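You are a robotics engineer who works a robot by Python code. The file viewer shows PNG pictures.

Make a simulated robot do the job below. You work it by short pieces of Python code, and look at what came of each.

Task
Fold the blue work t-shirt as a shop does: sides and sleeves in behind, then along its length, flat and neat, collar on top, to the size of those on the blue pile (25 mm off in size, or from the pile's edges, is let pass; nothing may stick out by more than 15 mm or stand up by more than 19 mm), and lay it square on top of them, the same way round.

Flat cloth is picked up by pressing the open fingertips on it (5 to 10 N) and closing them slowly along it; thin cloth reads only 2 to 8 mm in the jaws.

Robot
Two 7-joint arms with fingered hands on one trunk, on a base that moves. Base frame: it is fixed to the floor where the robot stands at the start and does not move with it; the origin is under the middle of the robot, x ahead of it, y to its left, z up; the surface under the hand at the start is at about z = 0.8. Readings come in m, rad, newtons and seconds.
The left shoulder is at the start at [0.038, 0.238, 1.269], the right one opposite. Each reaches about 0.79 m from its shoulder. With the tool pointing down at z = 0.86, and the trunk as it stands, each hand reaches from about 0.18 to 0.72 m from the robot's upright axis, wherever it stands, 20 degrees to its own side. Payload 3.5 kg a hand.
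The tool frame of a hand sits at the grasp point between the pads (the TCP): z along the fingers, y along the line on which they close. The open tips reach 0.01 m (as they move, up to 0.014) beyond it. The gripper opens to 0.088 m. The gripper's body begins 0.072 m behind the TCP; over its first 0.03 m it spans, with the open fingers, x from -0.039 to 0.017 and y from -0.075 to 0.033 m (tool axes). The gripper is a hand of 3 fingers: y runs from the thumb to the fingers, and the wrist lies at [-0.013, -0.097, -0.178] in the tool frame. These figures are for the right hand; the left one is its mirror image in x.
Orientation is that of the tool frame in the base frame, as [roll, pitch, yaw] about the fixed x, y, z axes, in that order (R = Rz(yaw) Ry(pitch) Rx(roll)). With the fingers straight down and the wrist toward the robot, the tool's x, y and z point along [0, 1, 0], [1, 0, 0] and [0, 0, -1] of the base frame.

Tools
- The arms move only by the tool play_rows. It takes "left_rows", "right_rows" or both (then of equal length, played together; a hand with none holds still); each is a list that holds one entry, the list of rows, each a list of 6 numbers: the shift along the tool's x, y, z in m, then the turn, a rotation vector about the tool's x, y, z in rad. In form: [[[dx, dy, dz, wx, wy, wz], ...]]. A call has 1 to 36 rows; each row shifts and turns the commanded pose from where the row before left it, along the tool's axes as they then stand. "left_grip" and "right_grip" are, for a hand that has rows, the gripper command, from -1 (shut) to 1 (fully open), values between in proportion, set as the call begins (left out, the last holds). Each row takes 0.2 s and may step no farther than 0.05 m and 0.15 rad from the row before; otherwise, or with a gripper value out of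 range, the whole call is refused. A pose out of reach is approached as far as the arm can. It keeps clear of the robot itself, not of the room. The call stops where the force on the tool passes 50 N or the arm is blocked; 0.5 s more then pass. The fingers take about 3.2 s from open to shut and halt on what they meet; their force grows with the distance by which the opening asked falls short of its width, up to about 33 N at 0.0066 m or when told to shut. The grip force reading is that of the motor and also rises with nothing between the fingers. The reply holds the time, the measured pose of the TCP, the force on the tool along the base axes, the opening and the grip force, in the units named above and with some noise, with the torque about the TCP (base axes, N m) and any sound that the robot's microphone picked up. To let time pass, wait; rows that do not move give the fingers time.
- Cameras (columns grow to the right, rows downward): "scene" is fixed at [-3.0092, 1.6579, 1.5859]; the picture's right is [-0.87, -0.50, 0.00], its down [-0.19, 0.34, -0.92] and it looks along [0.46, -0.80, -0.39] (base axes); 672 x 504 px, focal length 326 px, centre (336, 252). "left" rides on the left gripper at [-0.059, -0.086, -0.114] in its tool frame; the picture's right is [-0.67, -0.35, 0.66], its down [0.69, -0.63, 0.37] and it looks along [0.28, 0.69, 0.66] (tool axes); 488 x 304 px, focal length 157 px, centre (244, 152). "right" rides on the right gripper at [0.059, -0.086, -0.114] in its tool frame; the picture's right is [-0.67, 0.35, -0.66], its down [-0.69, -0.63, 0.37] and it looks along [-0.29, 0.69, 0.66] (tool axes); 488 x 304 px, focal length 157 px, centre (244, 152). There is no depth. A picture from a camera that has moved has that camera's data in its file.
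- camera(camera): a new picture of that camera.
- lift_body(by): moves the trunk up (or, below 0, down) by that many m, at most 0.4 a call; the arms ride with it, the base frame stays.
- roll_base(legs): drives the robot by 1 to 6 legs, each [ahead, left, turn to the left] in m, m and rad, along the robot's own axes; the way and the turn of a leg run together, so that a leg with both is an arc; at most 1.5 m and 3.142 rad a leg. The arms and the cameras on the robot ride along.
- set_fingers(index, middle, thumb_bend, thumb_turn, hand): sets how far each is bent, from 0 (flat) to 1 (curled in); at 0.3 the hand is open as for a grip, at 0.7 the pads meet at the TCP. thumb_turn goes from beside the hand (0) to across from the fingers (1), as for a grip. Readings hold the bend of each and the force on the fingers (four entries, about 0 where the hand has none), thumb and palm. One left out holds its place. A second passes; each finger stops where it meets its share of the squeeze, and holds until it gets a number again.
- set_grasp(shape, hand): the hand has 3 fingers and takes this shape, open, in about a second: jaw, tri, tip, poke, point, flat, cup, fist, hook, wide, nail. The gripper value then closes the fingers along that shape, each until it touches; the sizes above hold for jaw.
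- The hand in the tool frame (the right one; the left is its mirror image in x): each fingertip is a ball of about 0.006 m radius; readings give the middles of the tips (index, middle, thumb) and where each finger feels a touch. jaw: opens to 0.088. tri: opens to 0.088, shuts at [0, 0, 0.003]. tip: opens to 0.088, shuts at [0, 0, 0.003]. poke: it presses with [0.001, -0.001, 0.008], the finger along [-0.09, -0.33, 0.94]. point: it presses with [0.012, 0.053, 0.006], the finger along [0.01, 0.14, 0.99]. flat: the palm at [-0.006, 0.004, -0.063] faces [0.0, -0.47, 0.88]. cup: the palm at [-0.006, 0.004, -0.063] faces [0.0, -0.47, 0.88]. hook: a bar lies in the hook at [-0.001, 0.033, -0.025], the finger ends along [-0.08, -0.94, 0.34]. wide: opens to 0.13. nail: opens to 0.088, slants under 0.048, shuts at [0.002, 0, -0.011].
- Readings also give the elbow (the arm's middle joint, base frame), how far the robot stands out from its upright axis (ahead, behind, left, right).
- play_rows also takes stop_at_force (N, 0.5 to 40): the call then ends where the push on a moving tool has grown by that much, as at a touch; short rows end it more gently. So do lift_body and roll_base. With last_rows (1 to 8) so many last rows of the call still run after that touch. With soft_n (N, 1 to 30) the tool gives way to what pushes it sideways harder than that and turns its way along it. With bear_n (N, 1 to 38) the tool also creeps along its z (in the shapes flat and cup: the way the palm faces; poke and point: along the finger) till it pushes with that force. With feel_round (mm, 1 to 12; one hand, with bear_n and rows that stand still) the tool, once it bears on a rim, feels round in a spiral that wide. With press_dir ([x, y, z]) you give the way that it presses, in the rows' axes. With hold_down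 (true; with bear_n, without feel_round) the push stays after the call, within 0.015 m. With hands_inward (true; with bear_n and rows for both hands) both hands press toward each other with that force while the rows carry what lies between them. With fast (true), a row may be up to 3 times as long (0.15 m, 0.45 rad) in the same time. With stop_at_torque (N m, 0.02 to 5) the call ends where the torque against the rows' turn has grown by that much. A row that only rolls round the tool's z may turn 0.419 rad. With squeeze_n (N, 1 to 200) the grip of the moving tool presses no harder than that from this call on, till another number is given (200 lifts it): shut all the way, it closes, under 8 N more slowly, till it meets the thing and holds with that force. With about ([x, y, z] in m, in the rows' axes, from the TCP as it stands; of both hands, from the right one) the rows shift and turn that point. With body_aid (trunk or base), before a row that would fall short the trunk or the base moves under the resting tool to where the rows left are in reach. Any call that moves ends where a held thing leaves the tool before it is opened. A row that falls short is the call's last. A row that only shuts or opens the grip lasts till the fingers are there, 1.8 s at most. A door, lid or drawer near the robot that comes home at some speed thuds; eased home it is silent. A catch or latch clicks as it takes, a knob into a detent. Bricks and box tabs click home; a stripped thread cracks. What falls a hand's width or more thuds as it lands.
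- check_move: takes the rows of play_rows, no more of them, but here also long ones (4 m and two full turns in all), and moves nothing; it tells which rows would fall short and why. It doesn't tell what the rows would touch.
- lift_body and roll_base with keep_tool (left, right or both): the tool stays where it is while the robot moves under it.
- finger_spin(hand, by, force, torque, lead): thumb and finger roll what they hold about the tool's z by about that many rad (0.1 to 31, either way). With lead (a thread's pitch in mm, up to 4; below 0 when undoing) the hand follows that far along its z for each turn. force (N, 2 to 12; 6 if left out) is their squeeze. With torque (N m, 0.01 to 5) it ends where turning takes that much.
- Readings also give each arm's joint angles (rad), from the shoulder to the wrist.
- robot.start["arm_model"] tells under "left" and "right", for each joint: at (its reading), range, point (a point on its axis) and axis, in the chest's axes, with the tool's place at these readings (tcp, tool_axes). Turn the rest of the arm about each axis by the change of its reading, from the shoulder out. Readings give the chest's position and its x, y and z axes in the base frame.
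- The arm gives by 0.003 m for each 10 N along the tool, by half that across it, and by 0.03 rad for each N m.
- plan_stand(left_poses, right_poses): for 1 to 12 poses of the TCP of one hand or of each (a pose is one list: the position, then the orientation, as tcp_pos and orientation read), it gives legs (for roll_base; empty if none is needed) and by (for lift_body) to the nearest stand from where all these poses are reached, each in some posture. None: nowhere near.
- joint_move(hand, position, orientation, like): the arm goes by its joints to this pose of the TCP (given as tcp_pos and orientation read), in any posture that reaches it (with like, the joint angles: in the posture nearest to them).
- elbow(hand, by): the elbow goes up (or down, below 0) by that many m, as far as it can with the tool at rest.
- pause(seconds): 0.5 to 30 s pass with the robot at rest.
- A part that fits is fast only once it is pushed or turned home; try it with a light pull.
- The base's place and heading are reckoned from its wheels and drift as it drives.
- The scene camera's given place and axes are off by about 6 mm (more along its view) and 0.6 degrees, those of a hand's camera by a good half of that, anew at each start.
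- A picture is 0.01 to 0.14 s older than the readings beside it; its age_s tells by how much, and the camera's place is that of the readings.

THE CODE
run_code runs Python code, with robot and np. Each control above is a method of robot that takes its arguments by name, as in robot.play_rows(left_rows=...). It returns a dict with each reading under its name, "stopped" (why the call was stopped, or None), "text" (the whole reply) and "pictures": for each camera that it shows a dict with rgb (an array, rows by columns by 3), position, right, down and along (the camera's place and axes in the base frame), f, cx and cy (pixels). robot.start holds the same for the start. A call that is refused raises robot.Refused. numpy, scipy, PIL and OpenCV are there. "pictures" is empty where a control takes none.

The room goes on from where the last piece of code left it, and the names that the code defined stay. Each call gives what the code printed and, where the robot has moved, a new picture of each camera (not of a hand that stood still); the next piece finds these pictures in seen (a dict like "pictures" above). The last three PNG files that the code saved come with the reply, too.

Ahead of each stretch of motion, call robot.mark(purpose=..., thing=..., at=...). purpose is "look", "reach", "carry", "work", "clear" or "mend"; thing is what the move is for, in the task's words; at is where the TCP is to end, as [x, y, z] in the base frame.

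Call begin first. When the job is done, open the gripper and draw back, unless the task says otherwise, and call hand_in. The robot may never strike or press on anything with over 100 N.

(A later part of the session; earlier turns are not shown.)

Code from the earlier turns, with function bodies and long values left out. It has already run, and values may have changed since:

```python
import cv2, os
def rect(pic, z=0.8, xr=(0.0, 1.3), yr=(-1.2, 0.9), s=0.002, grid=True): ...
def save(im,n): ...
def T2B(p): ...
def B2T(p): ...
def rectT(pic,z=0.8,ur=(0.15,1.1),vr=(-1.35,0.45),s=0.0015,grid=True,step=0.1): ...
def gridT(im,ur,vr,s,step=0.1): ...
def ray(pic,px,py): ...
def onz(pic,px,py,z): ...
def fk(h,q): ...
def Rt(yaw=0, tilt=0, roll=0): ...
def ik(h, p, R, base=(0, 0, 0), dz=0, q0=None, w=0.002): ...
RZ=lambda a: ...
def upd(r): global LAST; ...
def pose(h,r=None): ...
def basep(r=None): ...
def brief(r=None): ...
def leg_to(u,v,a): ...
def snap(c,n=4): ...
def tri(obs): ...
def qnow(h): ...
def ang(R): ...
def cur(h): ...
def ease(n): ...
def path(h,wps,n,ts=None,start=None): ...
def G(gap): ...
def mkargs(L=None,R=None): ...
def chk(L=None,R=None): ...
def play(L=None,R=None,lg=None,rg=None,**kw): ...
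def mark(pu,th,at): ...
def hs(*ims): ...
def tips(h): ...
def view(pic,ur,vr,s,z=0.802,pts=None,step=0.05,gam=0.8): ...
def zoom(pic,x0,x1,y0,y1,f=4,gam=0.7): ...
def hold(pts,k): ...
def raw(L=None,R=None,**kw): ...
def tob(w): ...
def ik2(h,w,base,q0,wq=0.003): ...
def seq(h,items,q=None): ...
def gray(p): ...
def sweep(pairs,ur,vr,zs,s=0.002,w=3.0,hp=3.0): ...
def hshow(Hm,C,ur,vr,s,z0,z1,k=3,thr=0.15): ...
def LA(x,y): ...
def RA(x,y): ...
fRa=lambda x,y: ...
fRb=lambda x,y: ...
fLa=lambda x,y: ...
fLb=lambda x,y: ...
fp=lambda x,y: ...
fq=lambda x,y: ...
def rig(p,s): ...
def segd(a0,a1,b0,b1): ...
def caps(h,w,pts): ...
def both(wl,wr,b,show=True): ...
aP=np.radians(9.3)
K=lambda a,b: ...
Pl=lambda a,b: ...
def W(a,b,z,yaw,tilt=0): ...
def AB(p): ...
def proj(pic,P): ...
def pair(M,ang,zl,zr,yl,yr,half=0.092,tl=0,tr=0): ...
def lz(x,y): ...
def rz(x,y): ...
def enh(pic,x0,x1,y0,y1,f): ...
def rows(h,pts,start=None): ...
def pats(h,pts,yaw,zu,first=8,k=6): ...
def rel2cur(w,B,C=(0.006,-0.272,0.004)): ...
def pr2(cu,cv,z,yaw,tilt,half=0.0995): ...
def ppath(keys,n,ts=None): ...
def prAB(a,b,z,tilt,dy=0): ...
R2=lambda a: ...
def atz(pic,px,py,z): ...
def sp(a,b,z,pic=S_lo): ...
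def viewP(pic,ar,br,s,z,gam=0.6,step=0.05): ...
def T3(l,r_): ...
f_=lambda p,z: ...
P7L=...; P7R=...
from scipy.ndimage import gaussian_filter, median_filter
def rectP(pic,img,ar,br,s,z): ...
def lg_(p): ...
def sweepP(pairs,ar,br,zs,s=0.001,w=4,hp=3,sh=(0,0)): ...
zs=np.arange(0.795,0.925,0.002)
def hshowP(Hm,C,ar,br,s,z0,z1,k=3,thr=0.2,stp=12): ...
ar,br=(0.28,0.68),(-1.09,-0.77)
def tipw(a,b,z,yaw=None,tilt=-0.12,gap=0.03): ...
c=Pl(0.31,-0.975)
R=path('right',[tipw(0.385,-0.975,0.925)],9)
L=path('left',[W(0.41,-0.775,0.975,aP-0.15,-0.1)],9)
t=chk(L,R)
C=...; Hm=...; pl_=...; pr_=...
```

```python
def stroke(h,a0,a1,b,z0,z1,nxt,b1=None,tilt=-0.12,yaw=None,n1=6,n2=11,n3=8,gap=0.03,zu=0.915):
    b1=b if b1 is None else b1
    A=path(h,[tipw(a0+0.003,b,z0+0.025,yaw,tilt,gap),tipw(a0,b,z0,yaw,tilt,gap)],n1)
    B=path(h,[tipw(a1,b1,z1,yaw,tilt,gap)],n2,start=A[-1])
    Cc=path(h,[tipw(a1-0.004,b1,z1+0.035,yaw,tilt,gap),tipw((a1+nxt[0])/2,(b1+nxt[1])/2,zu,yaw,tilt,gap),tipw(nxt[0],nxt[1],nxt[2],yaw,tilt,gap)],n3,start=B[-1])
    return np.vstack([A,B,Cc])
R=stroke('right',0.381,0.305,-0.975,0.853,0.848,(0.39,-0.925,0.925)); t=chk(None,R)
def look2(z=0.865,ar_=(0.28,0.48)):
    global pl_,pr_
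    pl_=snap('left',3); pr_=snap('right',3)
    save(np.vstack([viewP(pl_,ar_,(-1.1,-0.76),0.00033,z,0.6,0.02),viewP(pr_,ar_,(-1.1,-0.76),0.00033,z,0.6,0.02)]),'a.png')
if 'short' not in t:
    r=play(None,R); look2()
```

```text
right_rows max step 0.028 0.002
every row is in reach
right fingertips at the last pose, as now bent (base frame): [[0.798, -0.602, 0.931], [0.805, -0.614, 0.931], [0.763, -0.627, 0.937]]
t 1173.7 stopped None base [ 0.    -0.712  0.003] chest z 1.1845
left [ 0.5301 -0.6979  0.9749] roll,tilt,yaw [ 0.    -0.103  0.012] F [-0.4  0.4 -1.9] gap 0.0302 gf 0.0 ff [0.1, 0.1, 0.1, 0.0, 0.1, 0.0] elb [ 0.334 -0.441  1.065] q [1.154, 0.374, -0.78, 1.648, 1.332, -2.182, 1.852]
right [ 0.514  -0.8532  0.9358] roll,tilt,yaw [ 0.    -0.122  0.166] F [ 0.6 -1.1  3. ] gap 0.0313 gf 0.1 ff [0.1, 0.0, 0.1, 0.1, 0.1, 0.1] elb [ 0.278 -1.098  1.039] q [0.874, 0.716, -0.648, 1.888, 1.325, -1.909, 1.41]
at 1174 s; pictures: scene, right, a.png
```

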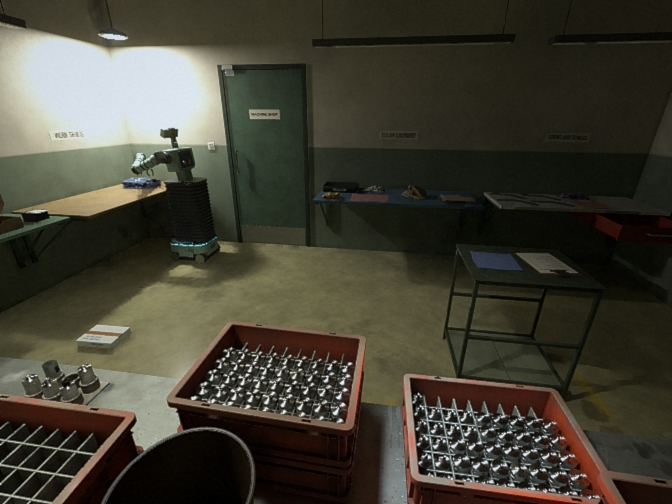

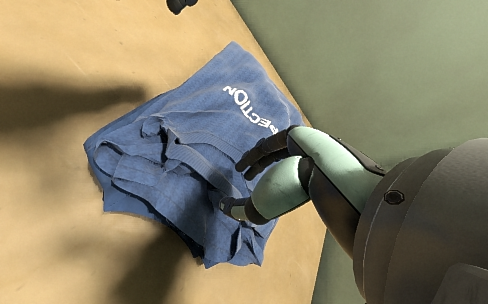

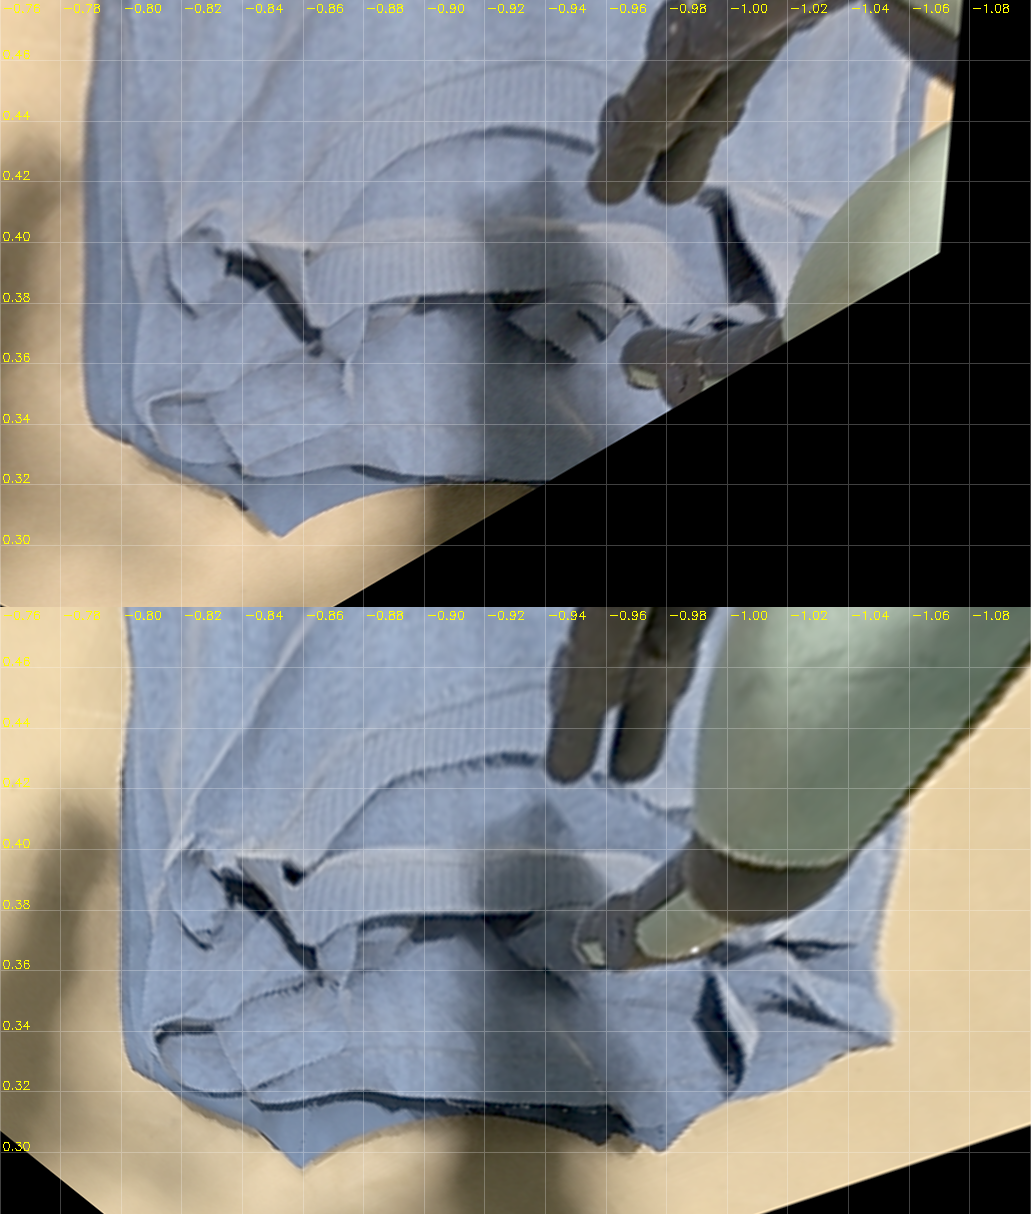

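```python
P9L,P9R=pl_,pr_
save(zoom(pr_,70,290,100,280,5,0.6),'a.png'); save(zoom(pl_,290,488,60,250,5,0.6),'b.png')
```

```text
at 1174 s; pictures: a.png, b.png
```

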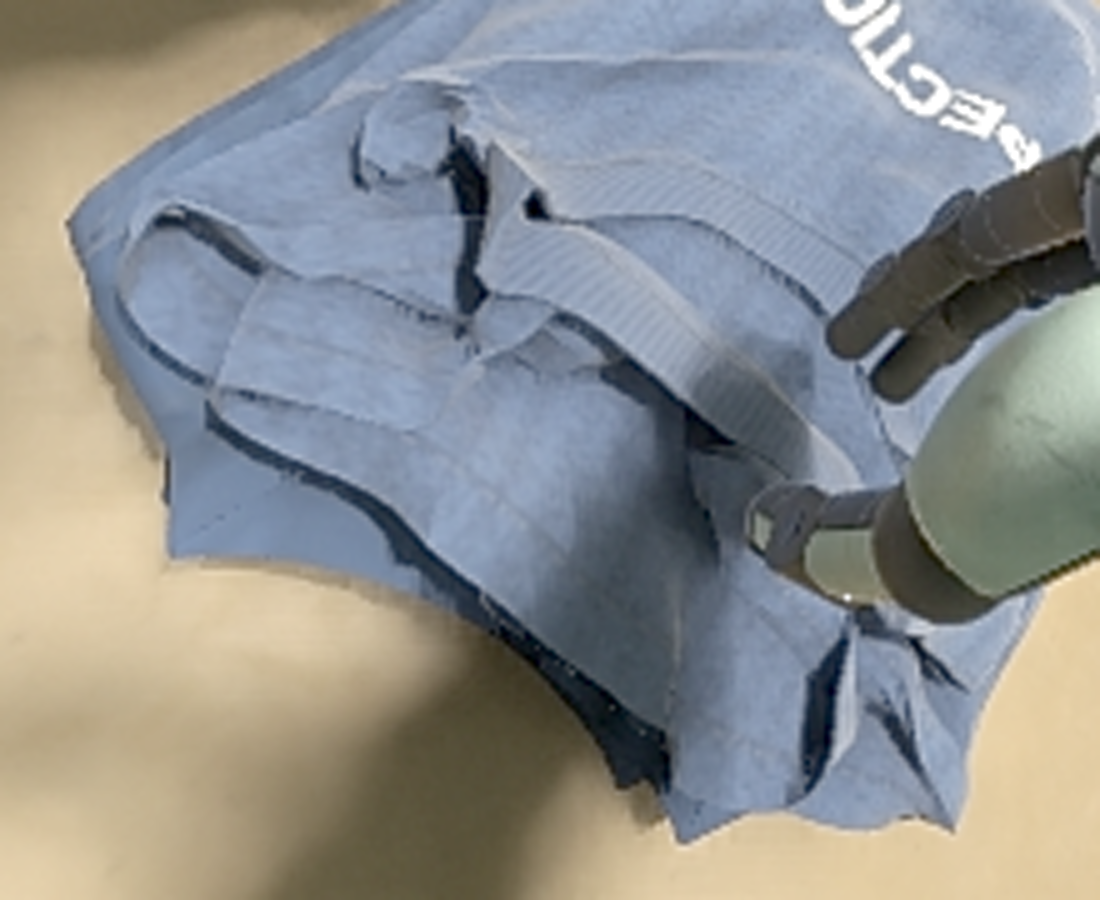

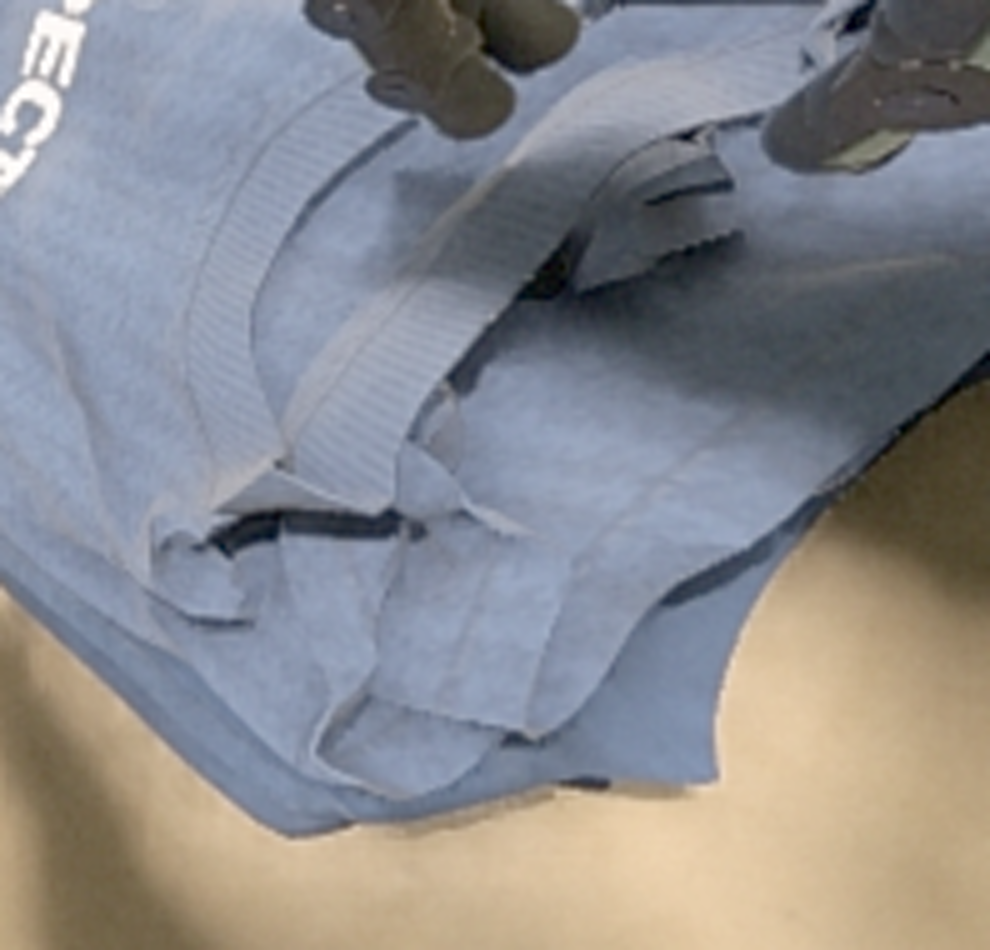

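```python
def stroke2(h,a0,a1,b,z0,z1,nxt,b1=None,tilt=-0.12,yaw=None,n1=10,n2=11,n3=8,gap=0.03,zu=0.915,zpre=0.915):
    b1=b if b1 is None else b1
    A=path(h,[tipw(a0+0.004,b,zpre,yaw,tilt,gap),tipw(a0,b,z0,yaw,tilt,gap)],n1)
    B=path(h,[tipw(a1,b1,z1,yaw,tilt,gap)],n2,start=A[-1])
    Cc=path(h,[tipw(a1-0.004,b1,z1+0.035,yaw,tilt,gap),tipw((a1+nxt[0])/2,(b1+nxt[1])/2,zu,yaw,tilt,gap),tipw(nxt[0],nxt[1],nxt[2],yaw,tilt,gap)],n3,start=B[-1])
    return np.vstack([A,B,Cc])
L=stroke2('left',0.368,0.308,-0.842,0.852,0.847,(0.41,-0.835,0.945),b1=-0.826,yaw=aP-0.12,n1=12)
R=stroke2('right',0.364,0.31,-1.012,0.851,0.846,(0.41,-1.02,0.945),b1=-1.03,yaw=aP+0.12,n1=12)
print(min(both(l,r_,basep(),show=False)[2] for l,r_ in zip(L[::3],R[::3])))
t=chk(L,R)
if 'short' not in t:
    c=Pl(0.31,-0.93); mark('work','the hem corners of the folded blue t-shirt',[c[0],c[1],0.86])
    r=play(L,R); look2()
```

```text
0.016486965475016005
left_rows max step 0.03 0.007
right_rows max step 0.03 0.023
every row is in reach
left fingertips at the last pose, as now bent (base frame): [[0.775, -0.523, 0.951], [0.77, -0.51, 0.951], [0.734, -0.535, 0.956]]
right fingertips at the last pose, as now bent (base frame): [[0.862, -0.674, 0.952], [0.871, -0.686, 0.952], [0.831, -0.704, 0.958]]
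t 1180.3 stopped stopped in row 27 (right hand): the arm was blocked; the commanded pose is now the measured one base [ 0.    -0.712  0.003] chest z 1.1841
left [ 0.4144 -0.7657  0.892 ] roll,tilt,yaw [ 0.004 -0.121  0.045] F [0.2 1.1 0.6] gap 0.0302 gf 0.2 ff [0.0, 0.0, 0.1, 0.0, 0.1, 0.1] elb [ 0.306 -0.479  1.014] q [1.031, 0.22, -1.056, 1.805, 1.279, -2.334, 2.297]
right [ 0.4504 -0.9718  0.891 ] roll,tilt,yaw [ 0.002 -0.117  0.284] F [ 1.2 -0.1  1.8] gap 0.0313 gf 0.0 ff [0.0, 0.0, 0.1, 0.0, 0.0, 0.0] elb [ 0.159 -1.176  1.01 ] q [0.407, 0.92, -0.328, 2.082, 1.304, -1.67, 0.956]
at 1180 s; pictures: scene, right, left, a.png
```

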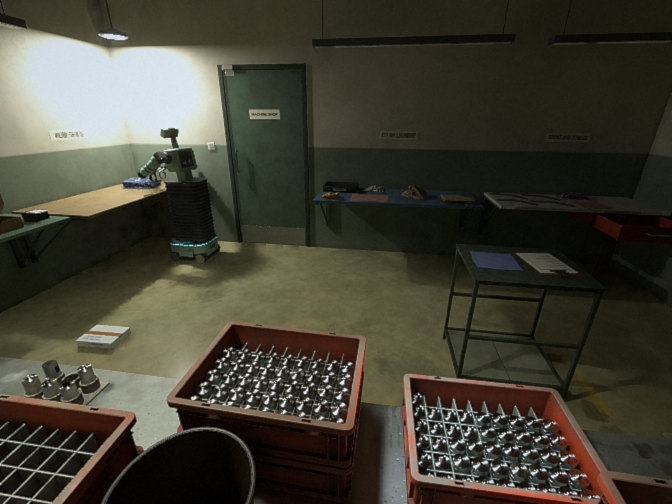

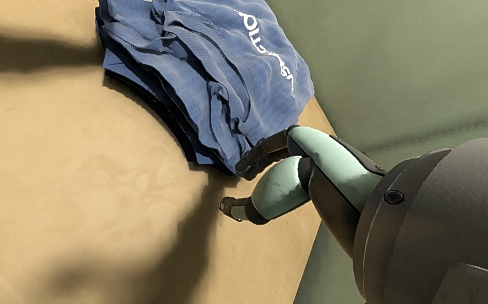

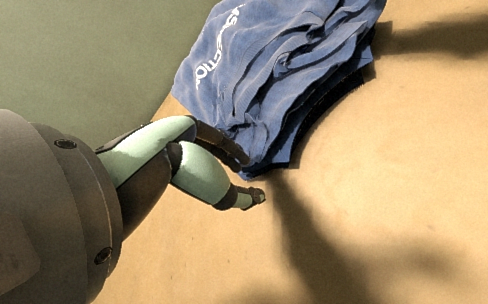

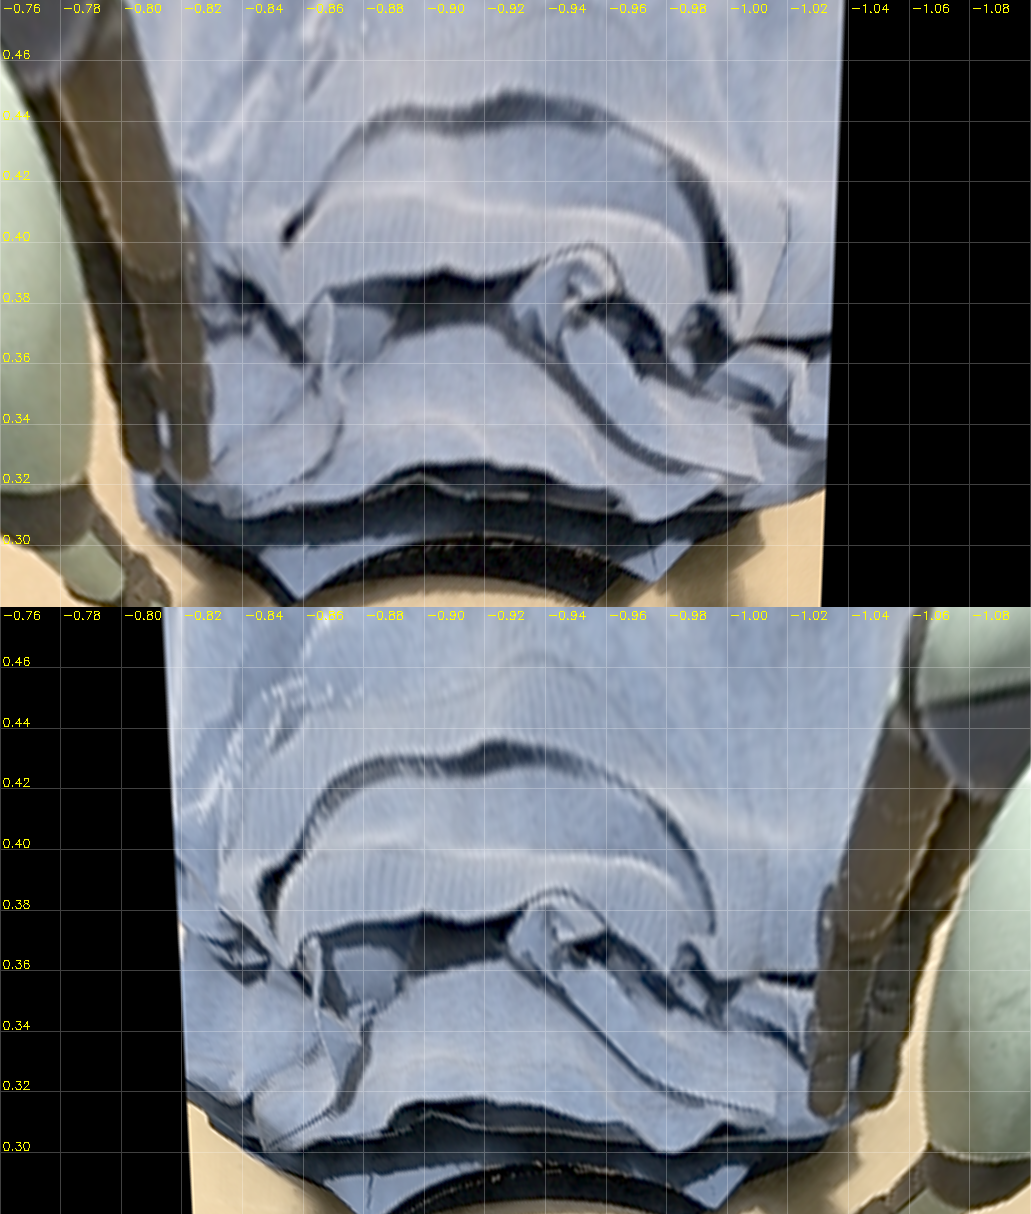

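```python
print(r['text'][:2500])
print(np.round(R[22:30],3))
ps=snap('scene',8); save(zoom(ps,110,240,110,210,8,0.8),'a.png')
q=np.array([0.407, 0.92, -0.328, 2.082, 1.304, -1.67, 0.956]); q,e,pts=ik2('right',cur('right'),basep(),q); print(pts.round(3))
```

```text
t: 1180.3
left_tcp_pos: [0.6583, -0.5698, 0.892]
left_orientation: [-3.021, -0.004, 1.977]
left_wrist_force: [-0.2, 1.1, 0.6]
left_torque: [-0.1, -0.16, 0.02]
left_finger_gap: 0.0302
left_grasp_force: 0.2
left_shape: jaw
left_bend: [0.57, 0.56, 0.57, 1.0]
left_finger forces: [0.0, 0.0, 0.1, 0.0, 0.1, 0.1]
left_fingertips: [[-0.0051, 0.0207, 0.0029], [0.0094, 0.0212, 0.0028], [0.0002, -0.0229, 0.0032]]
left_joint angles: [1.031, 0.22, -1.056, 1.805, 1.279, -2.334, 2.297]
left_elbow: [0.456, -0.34, 1.014]
right_tcp_pos: [0.7648, -0.7499, 0.891]
right_orientation: [-3.025, -0.002, 2.216]
right_wrist_force: [1.2, 0.3, 1.8]
right_torque: [-0.03, 0.09, 0.12]
right_finger_gap: 0.0313
right_grasp_force: 0.0
right_shape: jaw
right_bend: [0.57, 0.56, 0.55, 1.0]
right_finger forces: [0.0, 0.0, 0.1, 0.0, 0.0, 0.0]
right_fingertips: [[0.0046, 0.0212, 0.0025], [-0.0085, 0.0205, 0.0034], [0.0003, -0.0224, 0.0017]]
right_joint angles: [0.407, 0.92, -0.328, 2.082, 1.304, -1.67, 0.956]
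right_elbow: [0.565, -1.044, 1.01]
left joints allow a turn about the tool's z of: [3.491, -0.349]
right joints allow a turn about the tool's z of: [1.047, -2.443]
the right forearm leant on something, up to 39 N
trunk travel left (down, up): [-0.26, 0.194]
robot x, y, heading: [0.252, -0.6659, 0.364]
stands out: [0.5, 0.26, 0.31, 0.54]
chest position: [0.2571, -0.6648, 1.1841]
chest axes: [[0.9293, 0.3546, -0.1034], [-0.3564, 0.9343, 0.0006], [0.0968, 0.0363, 0.9946]]
stops so far: 1
stopped in row 27 (right hand): the arm was blocked; the commanded pose is now the measured one
[[ 0.453 -0.972  0.857  0.282 -0.12   0.   ]
 [ 0.45  -0.973  0.87   0.282 -0.12   0.   ]
 [ 0.449 -0.973  0.887  0.282 -0.12   0.   ]
 [ 0.455 -0.971  0.903  0.282 -0.12   0.   ]
 [ 0.481 -0.964  0.917  0.282 -0.12   0.   ]
 [ 0.506 -0.958  0.93   0.282 -0.12   0.   ]
 [ 0.526 -0.953  0.942  0.282 -0.12   0.   ]
 [ 0.541 -0.948  0.951  0.282 -0.12   0.   ]]
[[ 0.044 -0.886  1.179]
 [ 0.052 -0.953  1.18 ]
 [ 0.077 -1.023  1.128]
 [ 0.162 -1.177  1.008]
 [ 0.246 -1.132  1.021]
 [ 0.381 -1.006  1.079]
 [ 0.408 -0.998  1.031]]
at 1180 s; pictures: a.png
```

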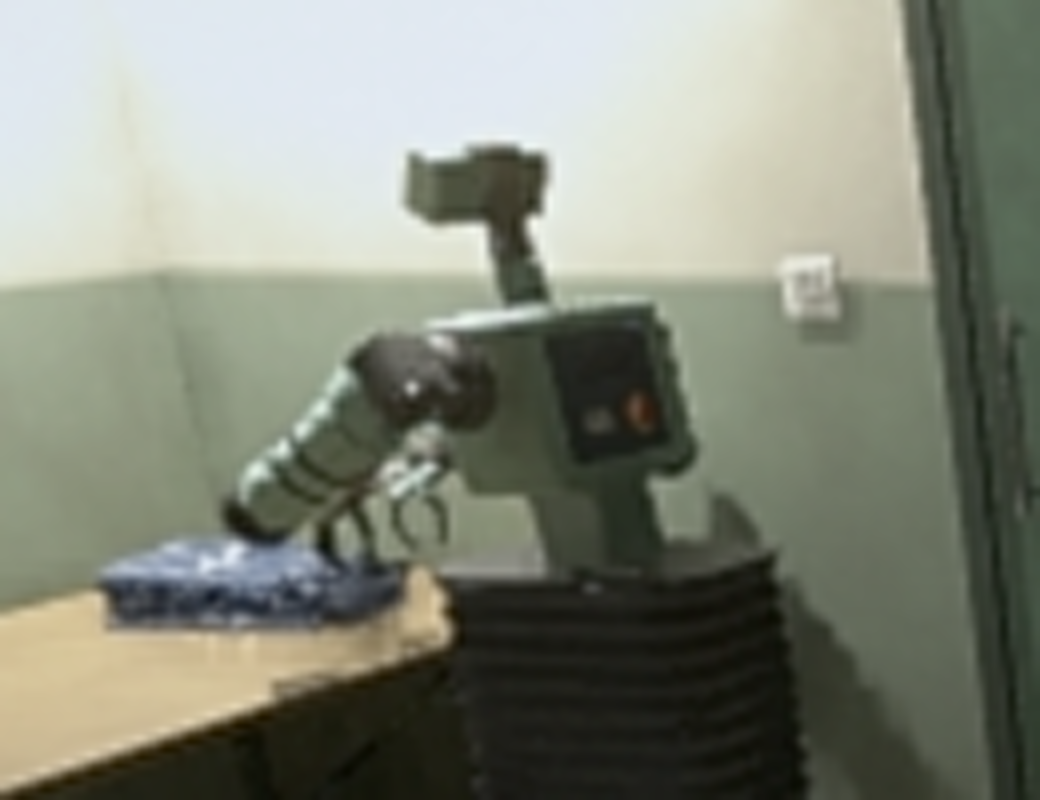

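```python
c=cur('right'); mark('mend','the right elbow, away from the side wall',[c[0],c[1]+0.09,c[2]])
r=upd(robot.roll_base(legs=[leg_to(0.0,-0.62,0.0)])); brief()
def wallgap(r):
    import re
    so=[float(x) for x in re.search(r'stands out: \[(.*?)\]',r['text']).group(1).split(',')]
    print('wall gap %.3f'%(basep()[1]-so[3]+1.252), [l for l in r['text'].split('\n') if 'leant' in l or 'sound' in l or 'stopped' in l])
wallgap(r)
pl_=snap('left',3); pr_=snap('right',3); P10L,P10R=pl_,pr_
save(zoom(pr_,60,330,0,220,4,0.6),'a.png'); save(zoom(pl_,200,488,0,220,4,0.6),'b.png')
```

```text
t 1182.0 stopped None base [ 0.001 -0.617 -0.004] chest z 1.184
left [ 0.4144 -0.6754  0.8917] roll,tilt,yaw [ 0.005 -0.123  0.041] F [ 0.2 -0.2 -0.4] gap 0.0302 gf 0.1 ff [0.0, 0.1, 0.0, 0.0, 0.1, 0.1] elb [ 0.307 -0.389  1.014] q [1.031, 0.216, -1.056, 1.801, 1.279, -2.334, 2.295]
right [ 0.4494 -0.8816  0.8906] roll,tilt,yaw [ 0.002 -0.117  0.281] F [-1.  -0.3  1.8] gap 0.0313 gf 0.0 ff [0.0, 0.0, 0.0, 0.0, 0.1, 0.1] elb [ 0.157 -1.084  1.01 ] q [0.407, 0.922, -0.328, 2.08, 1.304, -1.669, 0.955]
wall gap 0.095 []
at 1182 s; pictures: scene, right, left, a.png, b.png
```

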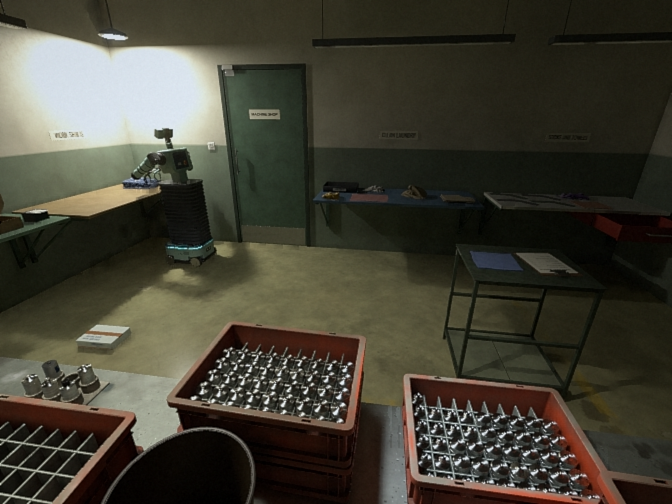

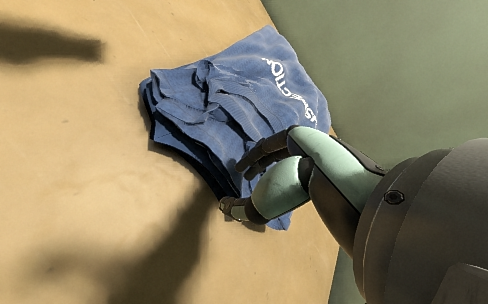

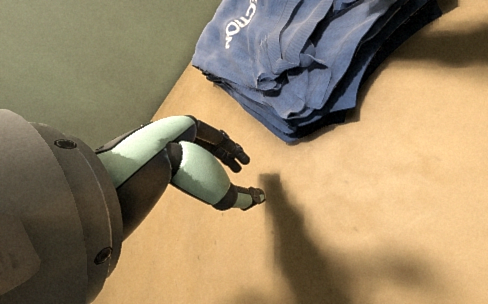

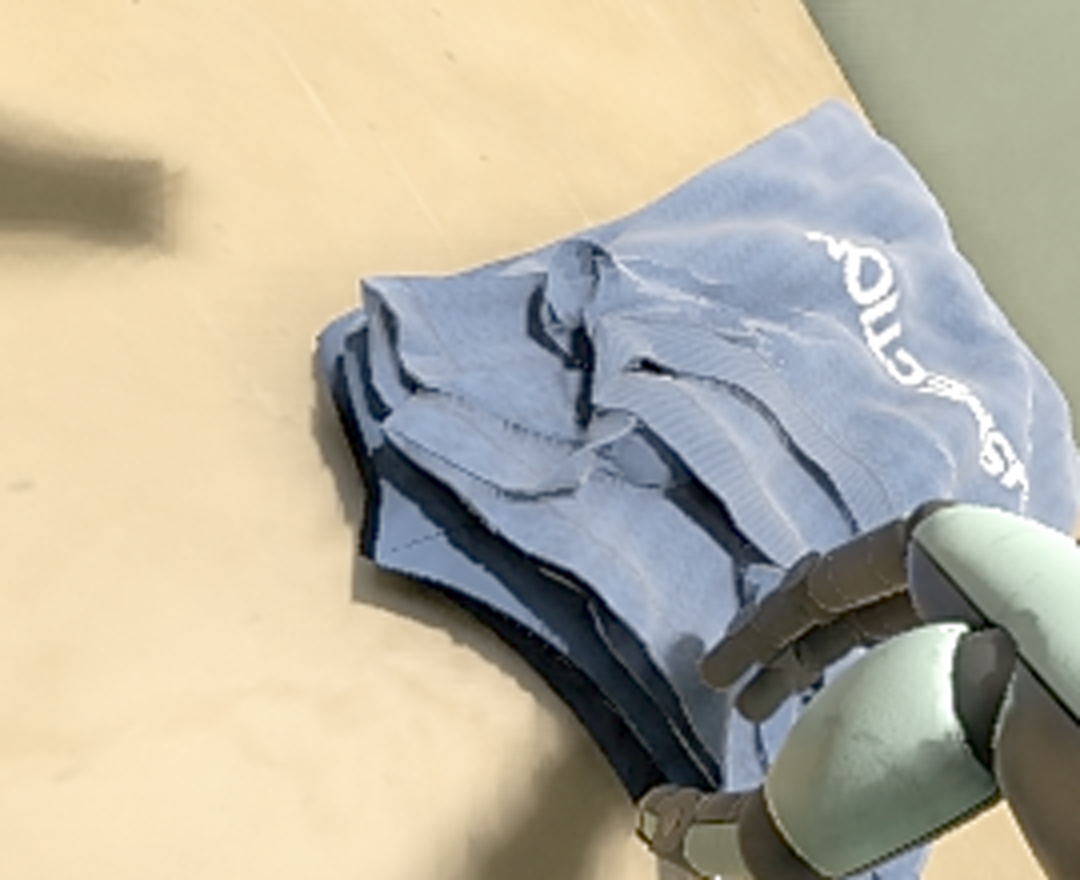

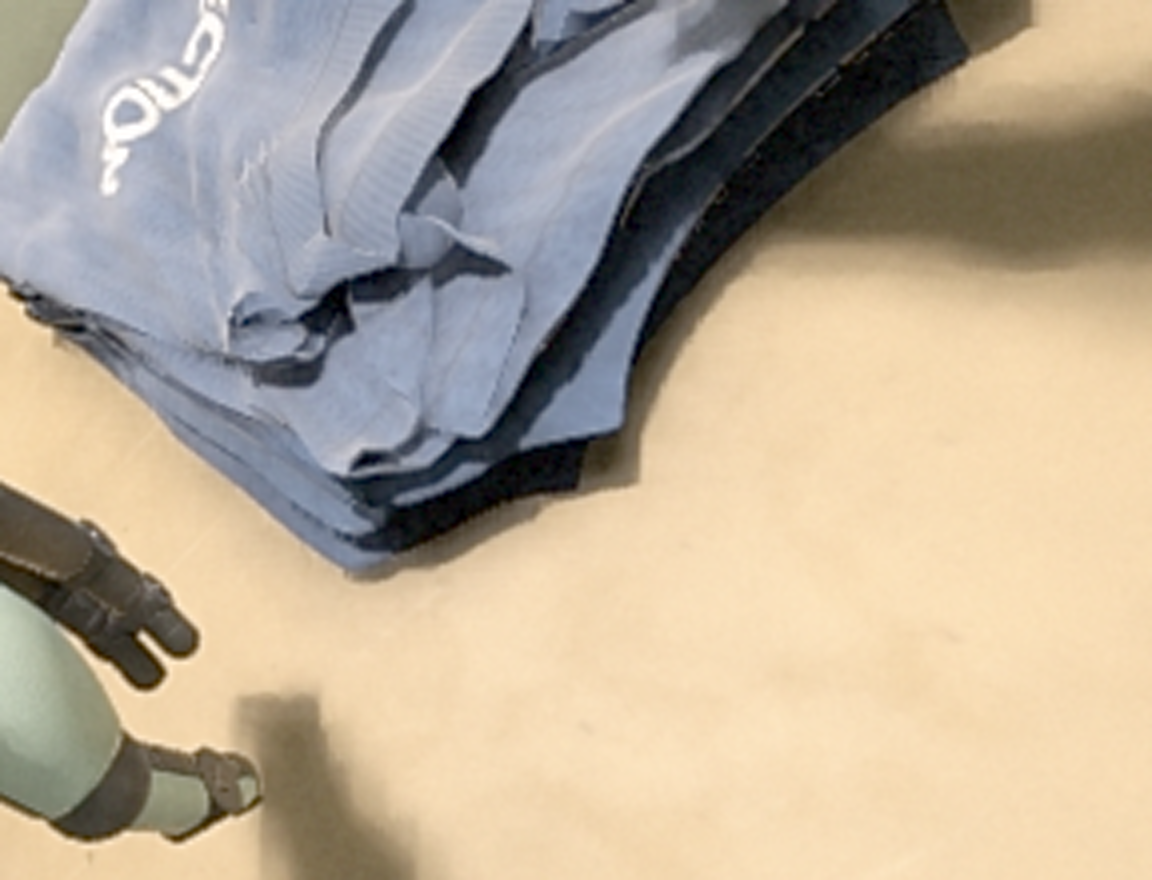

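```python
L=path('left',[W(0.33,-0.78,0.93,aP-0.12,-0.1),W(0.385,-0.835,0.955,aP-0.12,-0.05)],12)
R=path('right',[W(0.32,-0.97,0.935,aP+0.1,-0.1),W(0.385,-1.025,0.955,aP+0.08,-0.05)],12)
both(L[-1],R[-1],basep()); t=chk(L,R)
if 'short' not in t:
    c=Pl(0.385,-0.93); mark('reach','the shoulders of the folded blue t-shirt',[c[0],c[1],0.875])
    r=play(L,R,lg=0.04,rg=0.04); wallgap(r); look2(0.875); P11L,P11R=pl_,pr_
    save(zoom(pr_,0,288,40,260,4,0.6),'b.png'); save(zoom(pl_,200,488,40,260,4,0.6),'c.png')
```

```text
[ 0.51 -0.76  0.96  0.04 -0.05  0.  ] [ 0.55 -0.95  0.96  0.24 -0.05  0.  ] [ 0.00094261 -0.61706865 -0.00428316] err 0 0 clear 39 elbow q 1.18 1.71
left_rows max step 0.016 0.009
right_rows max step 0.015 0.009
every row is in reach
left fingertips at the last pose, as now bent (base frame): [[0.771, -0.527, 0.952], [0.767, -0.514, 0.951], [0.731, -0.539, 0.954]]
right fingertips at the last pose, as now bent (base frame): [[0.86, -0.679, 0.951], [0.868, -0.69, 0.951], [0.827, -0.707, 0.954]]
t 1185.3 stopped None base [ 0.001 -0.617 -0.004] chest z 1.184
left [ 0.5148 -0.7625  0.9553] roll,tilt,yaw [ 0.002 -0.051  0.042] F [-1.8 -0.3  0.4] gap 0.0391 gf 0.0 ff [0.0, 0.0, 0.0, 0.0, 0.0, 0.0] elb [ 0.334 -0.481  1.101] q [1.391, 0.0, -0.997, 1.203, 1.173, -1.983, 1.969]
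right [ 0.5455 -0.9488  0.9552] roll,tilt,yaw [-0.002 -0.051  0.243] F [-0.1 -0.9  2.5] gap 0.04 gf 0.1 ff [0.1, 0.0, 0.0, 0.0, 0.1, 0.0] elb [ 0.208 -1.08   1.047] q [0.632, 0.946, -0.229, 1.728, 1.445, -1.639, 0.71]
wall gap 0.095 []
at 1185 s; pictures: scene, right, left, a.png, b.png, c.png
```

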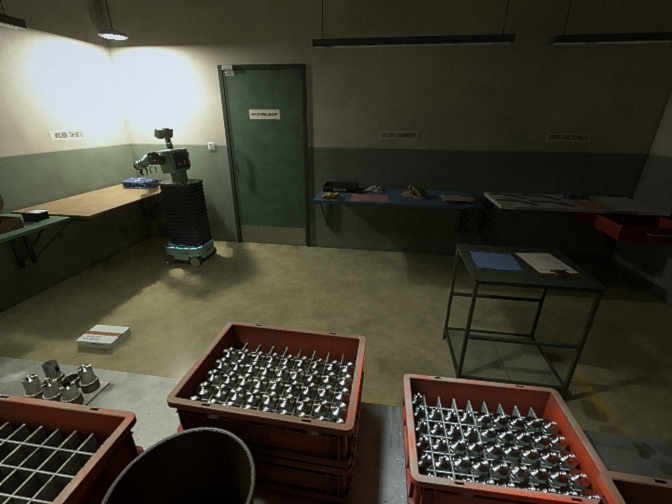

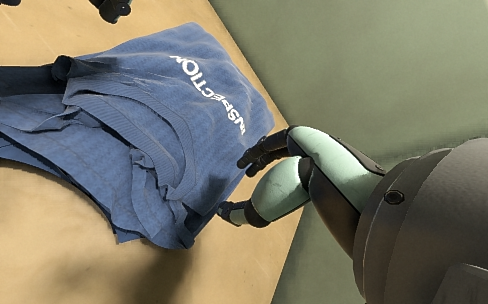

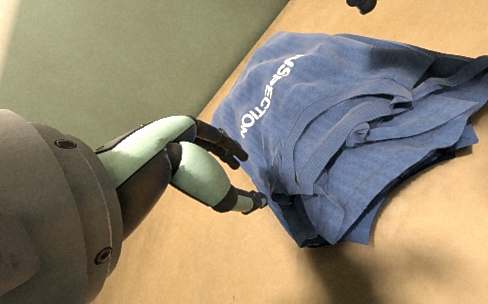

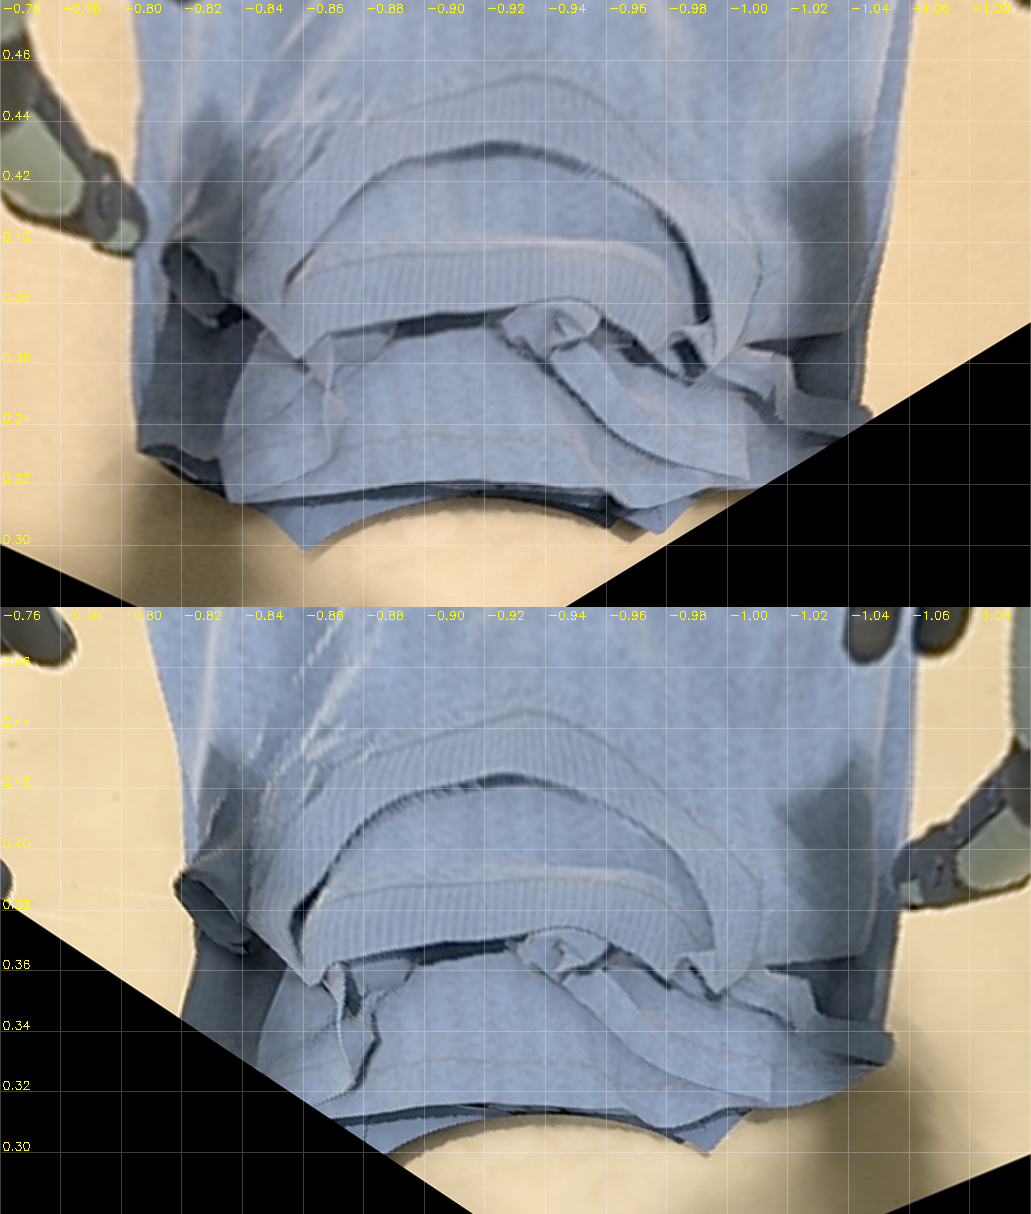

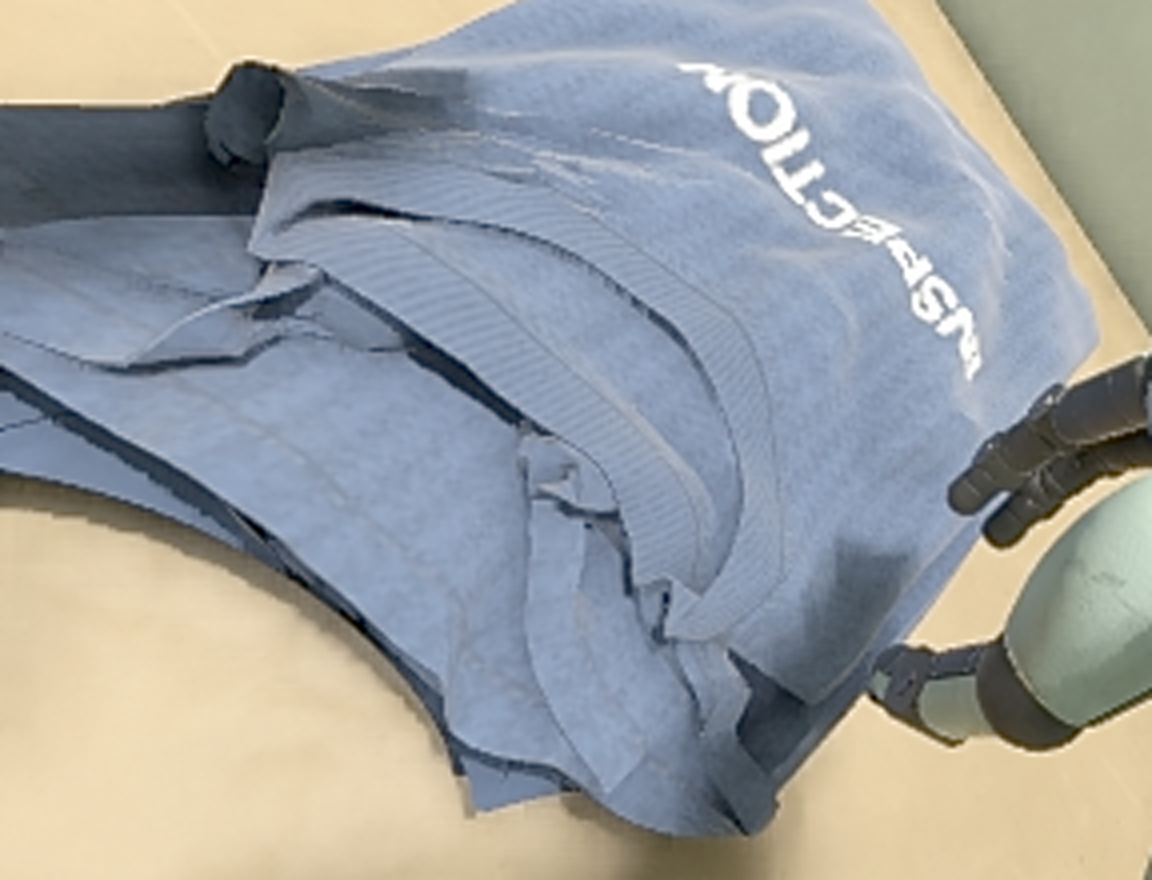

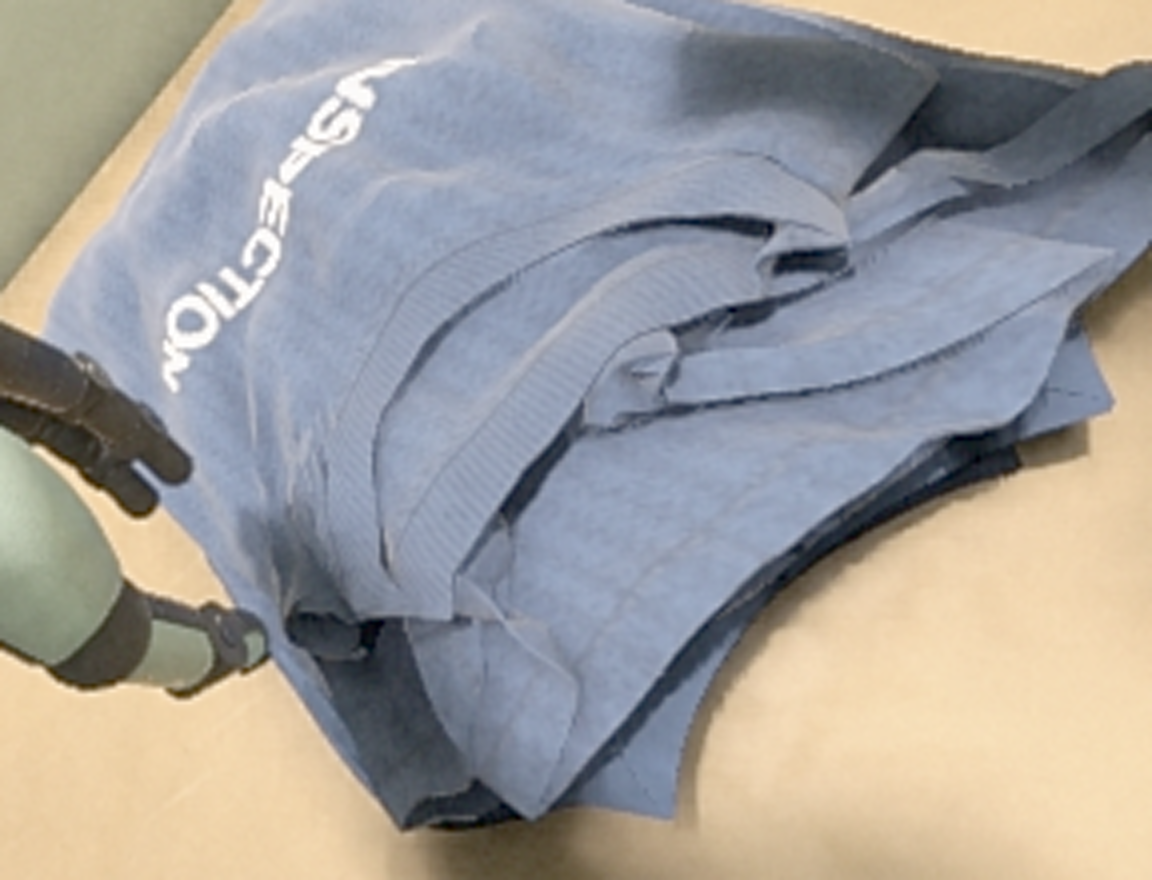

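```python
ar2=(0.29,0.47)
Hm,C=sweepP([(P10L,P11L)],ar2,br,zs); a=hshowP(Hm,C,ar2,br,0.001,0.82,0.90,k=4,stp=9)
Hm,C=sweepP([(P11L,P11R)],ar2,br,zs,sh=(-0.007,0)); b=hshowP(Hm,C,ar2,br,0.001,0.82,0.90,k=4,stp=9)
save(np.vstack([a,b]),'a.png')
```

```text
at 1185 s; pictures: a.png
```

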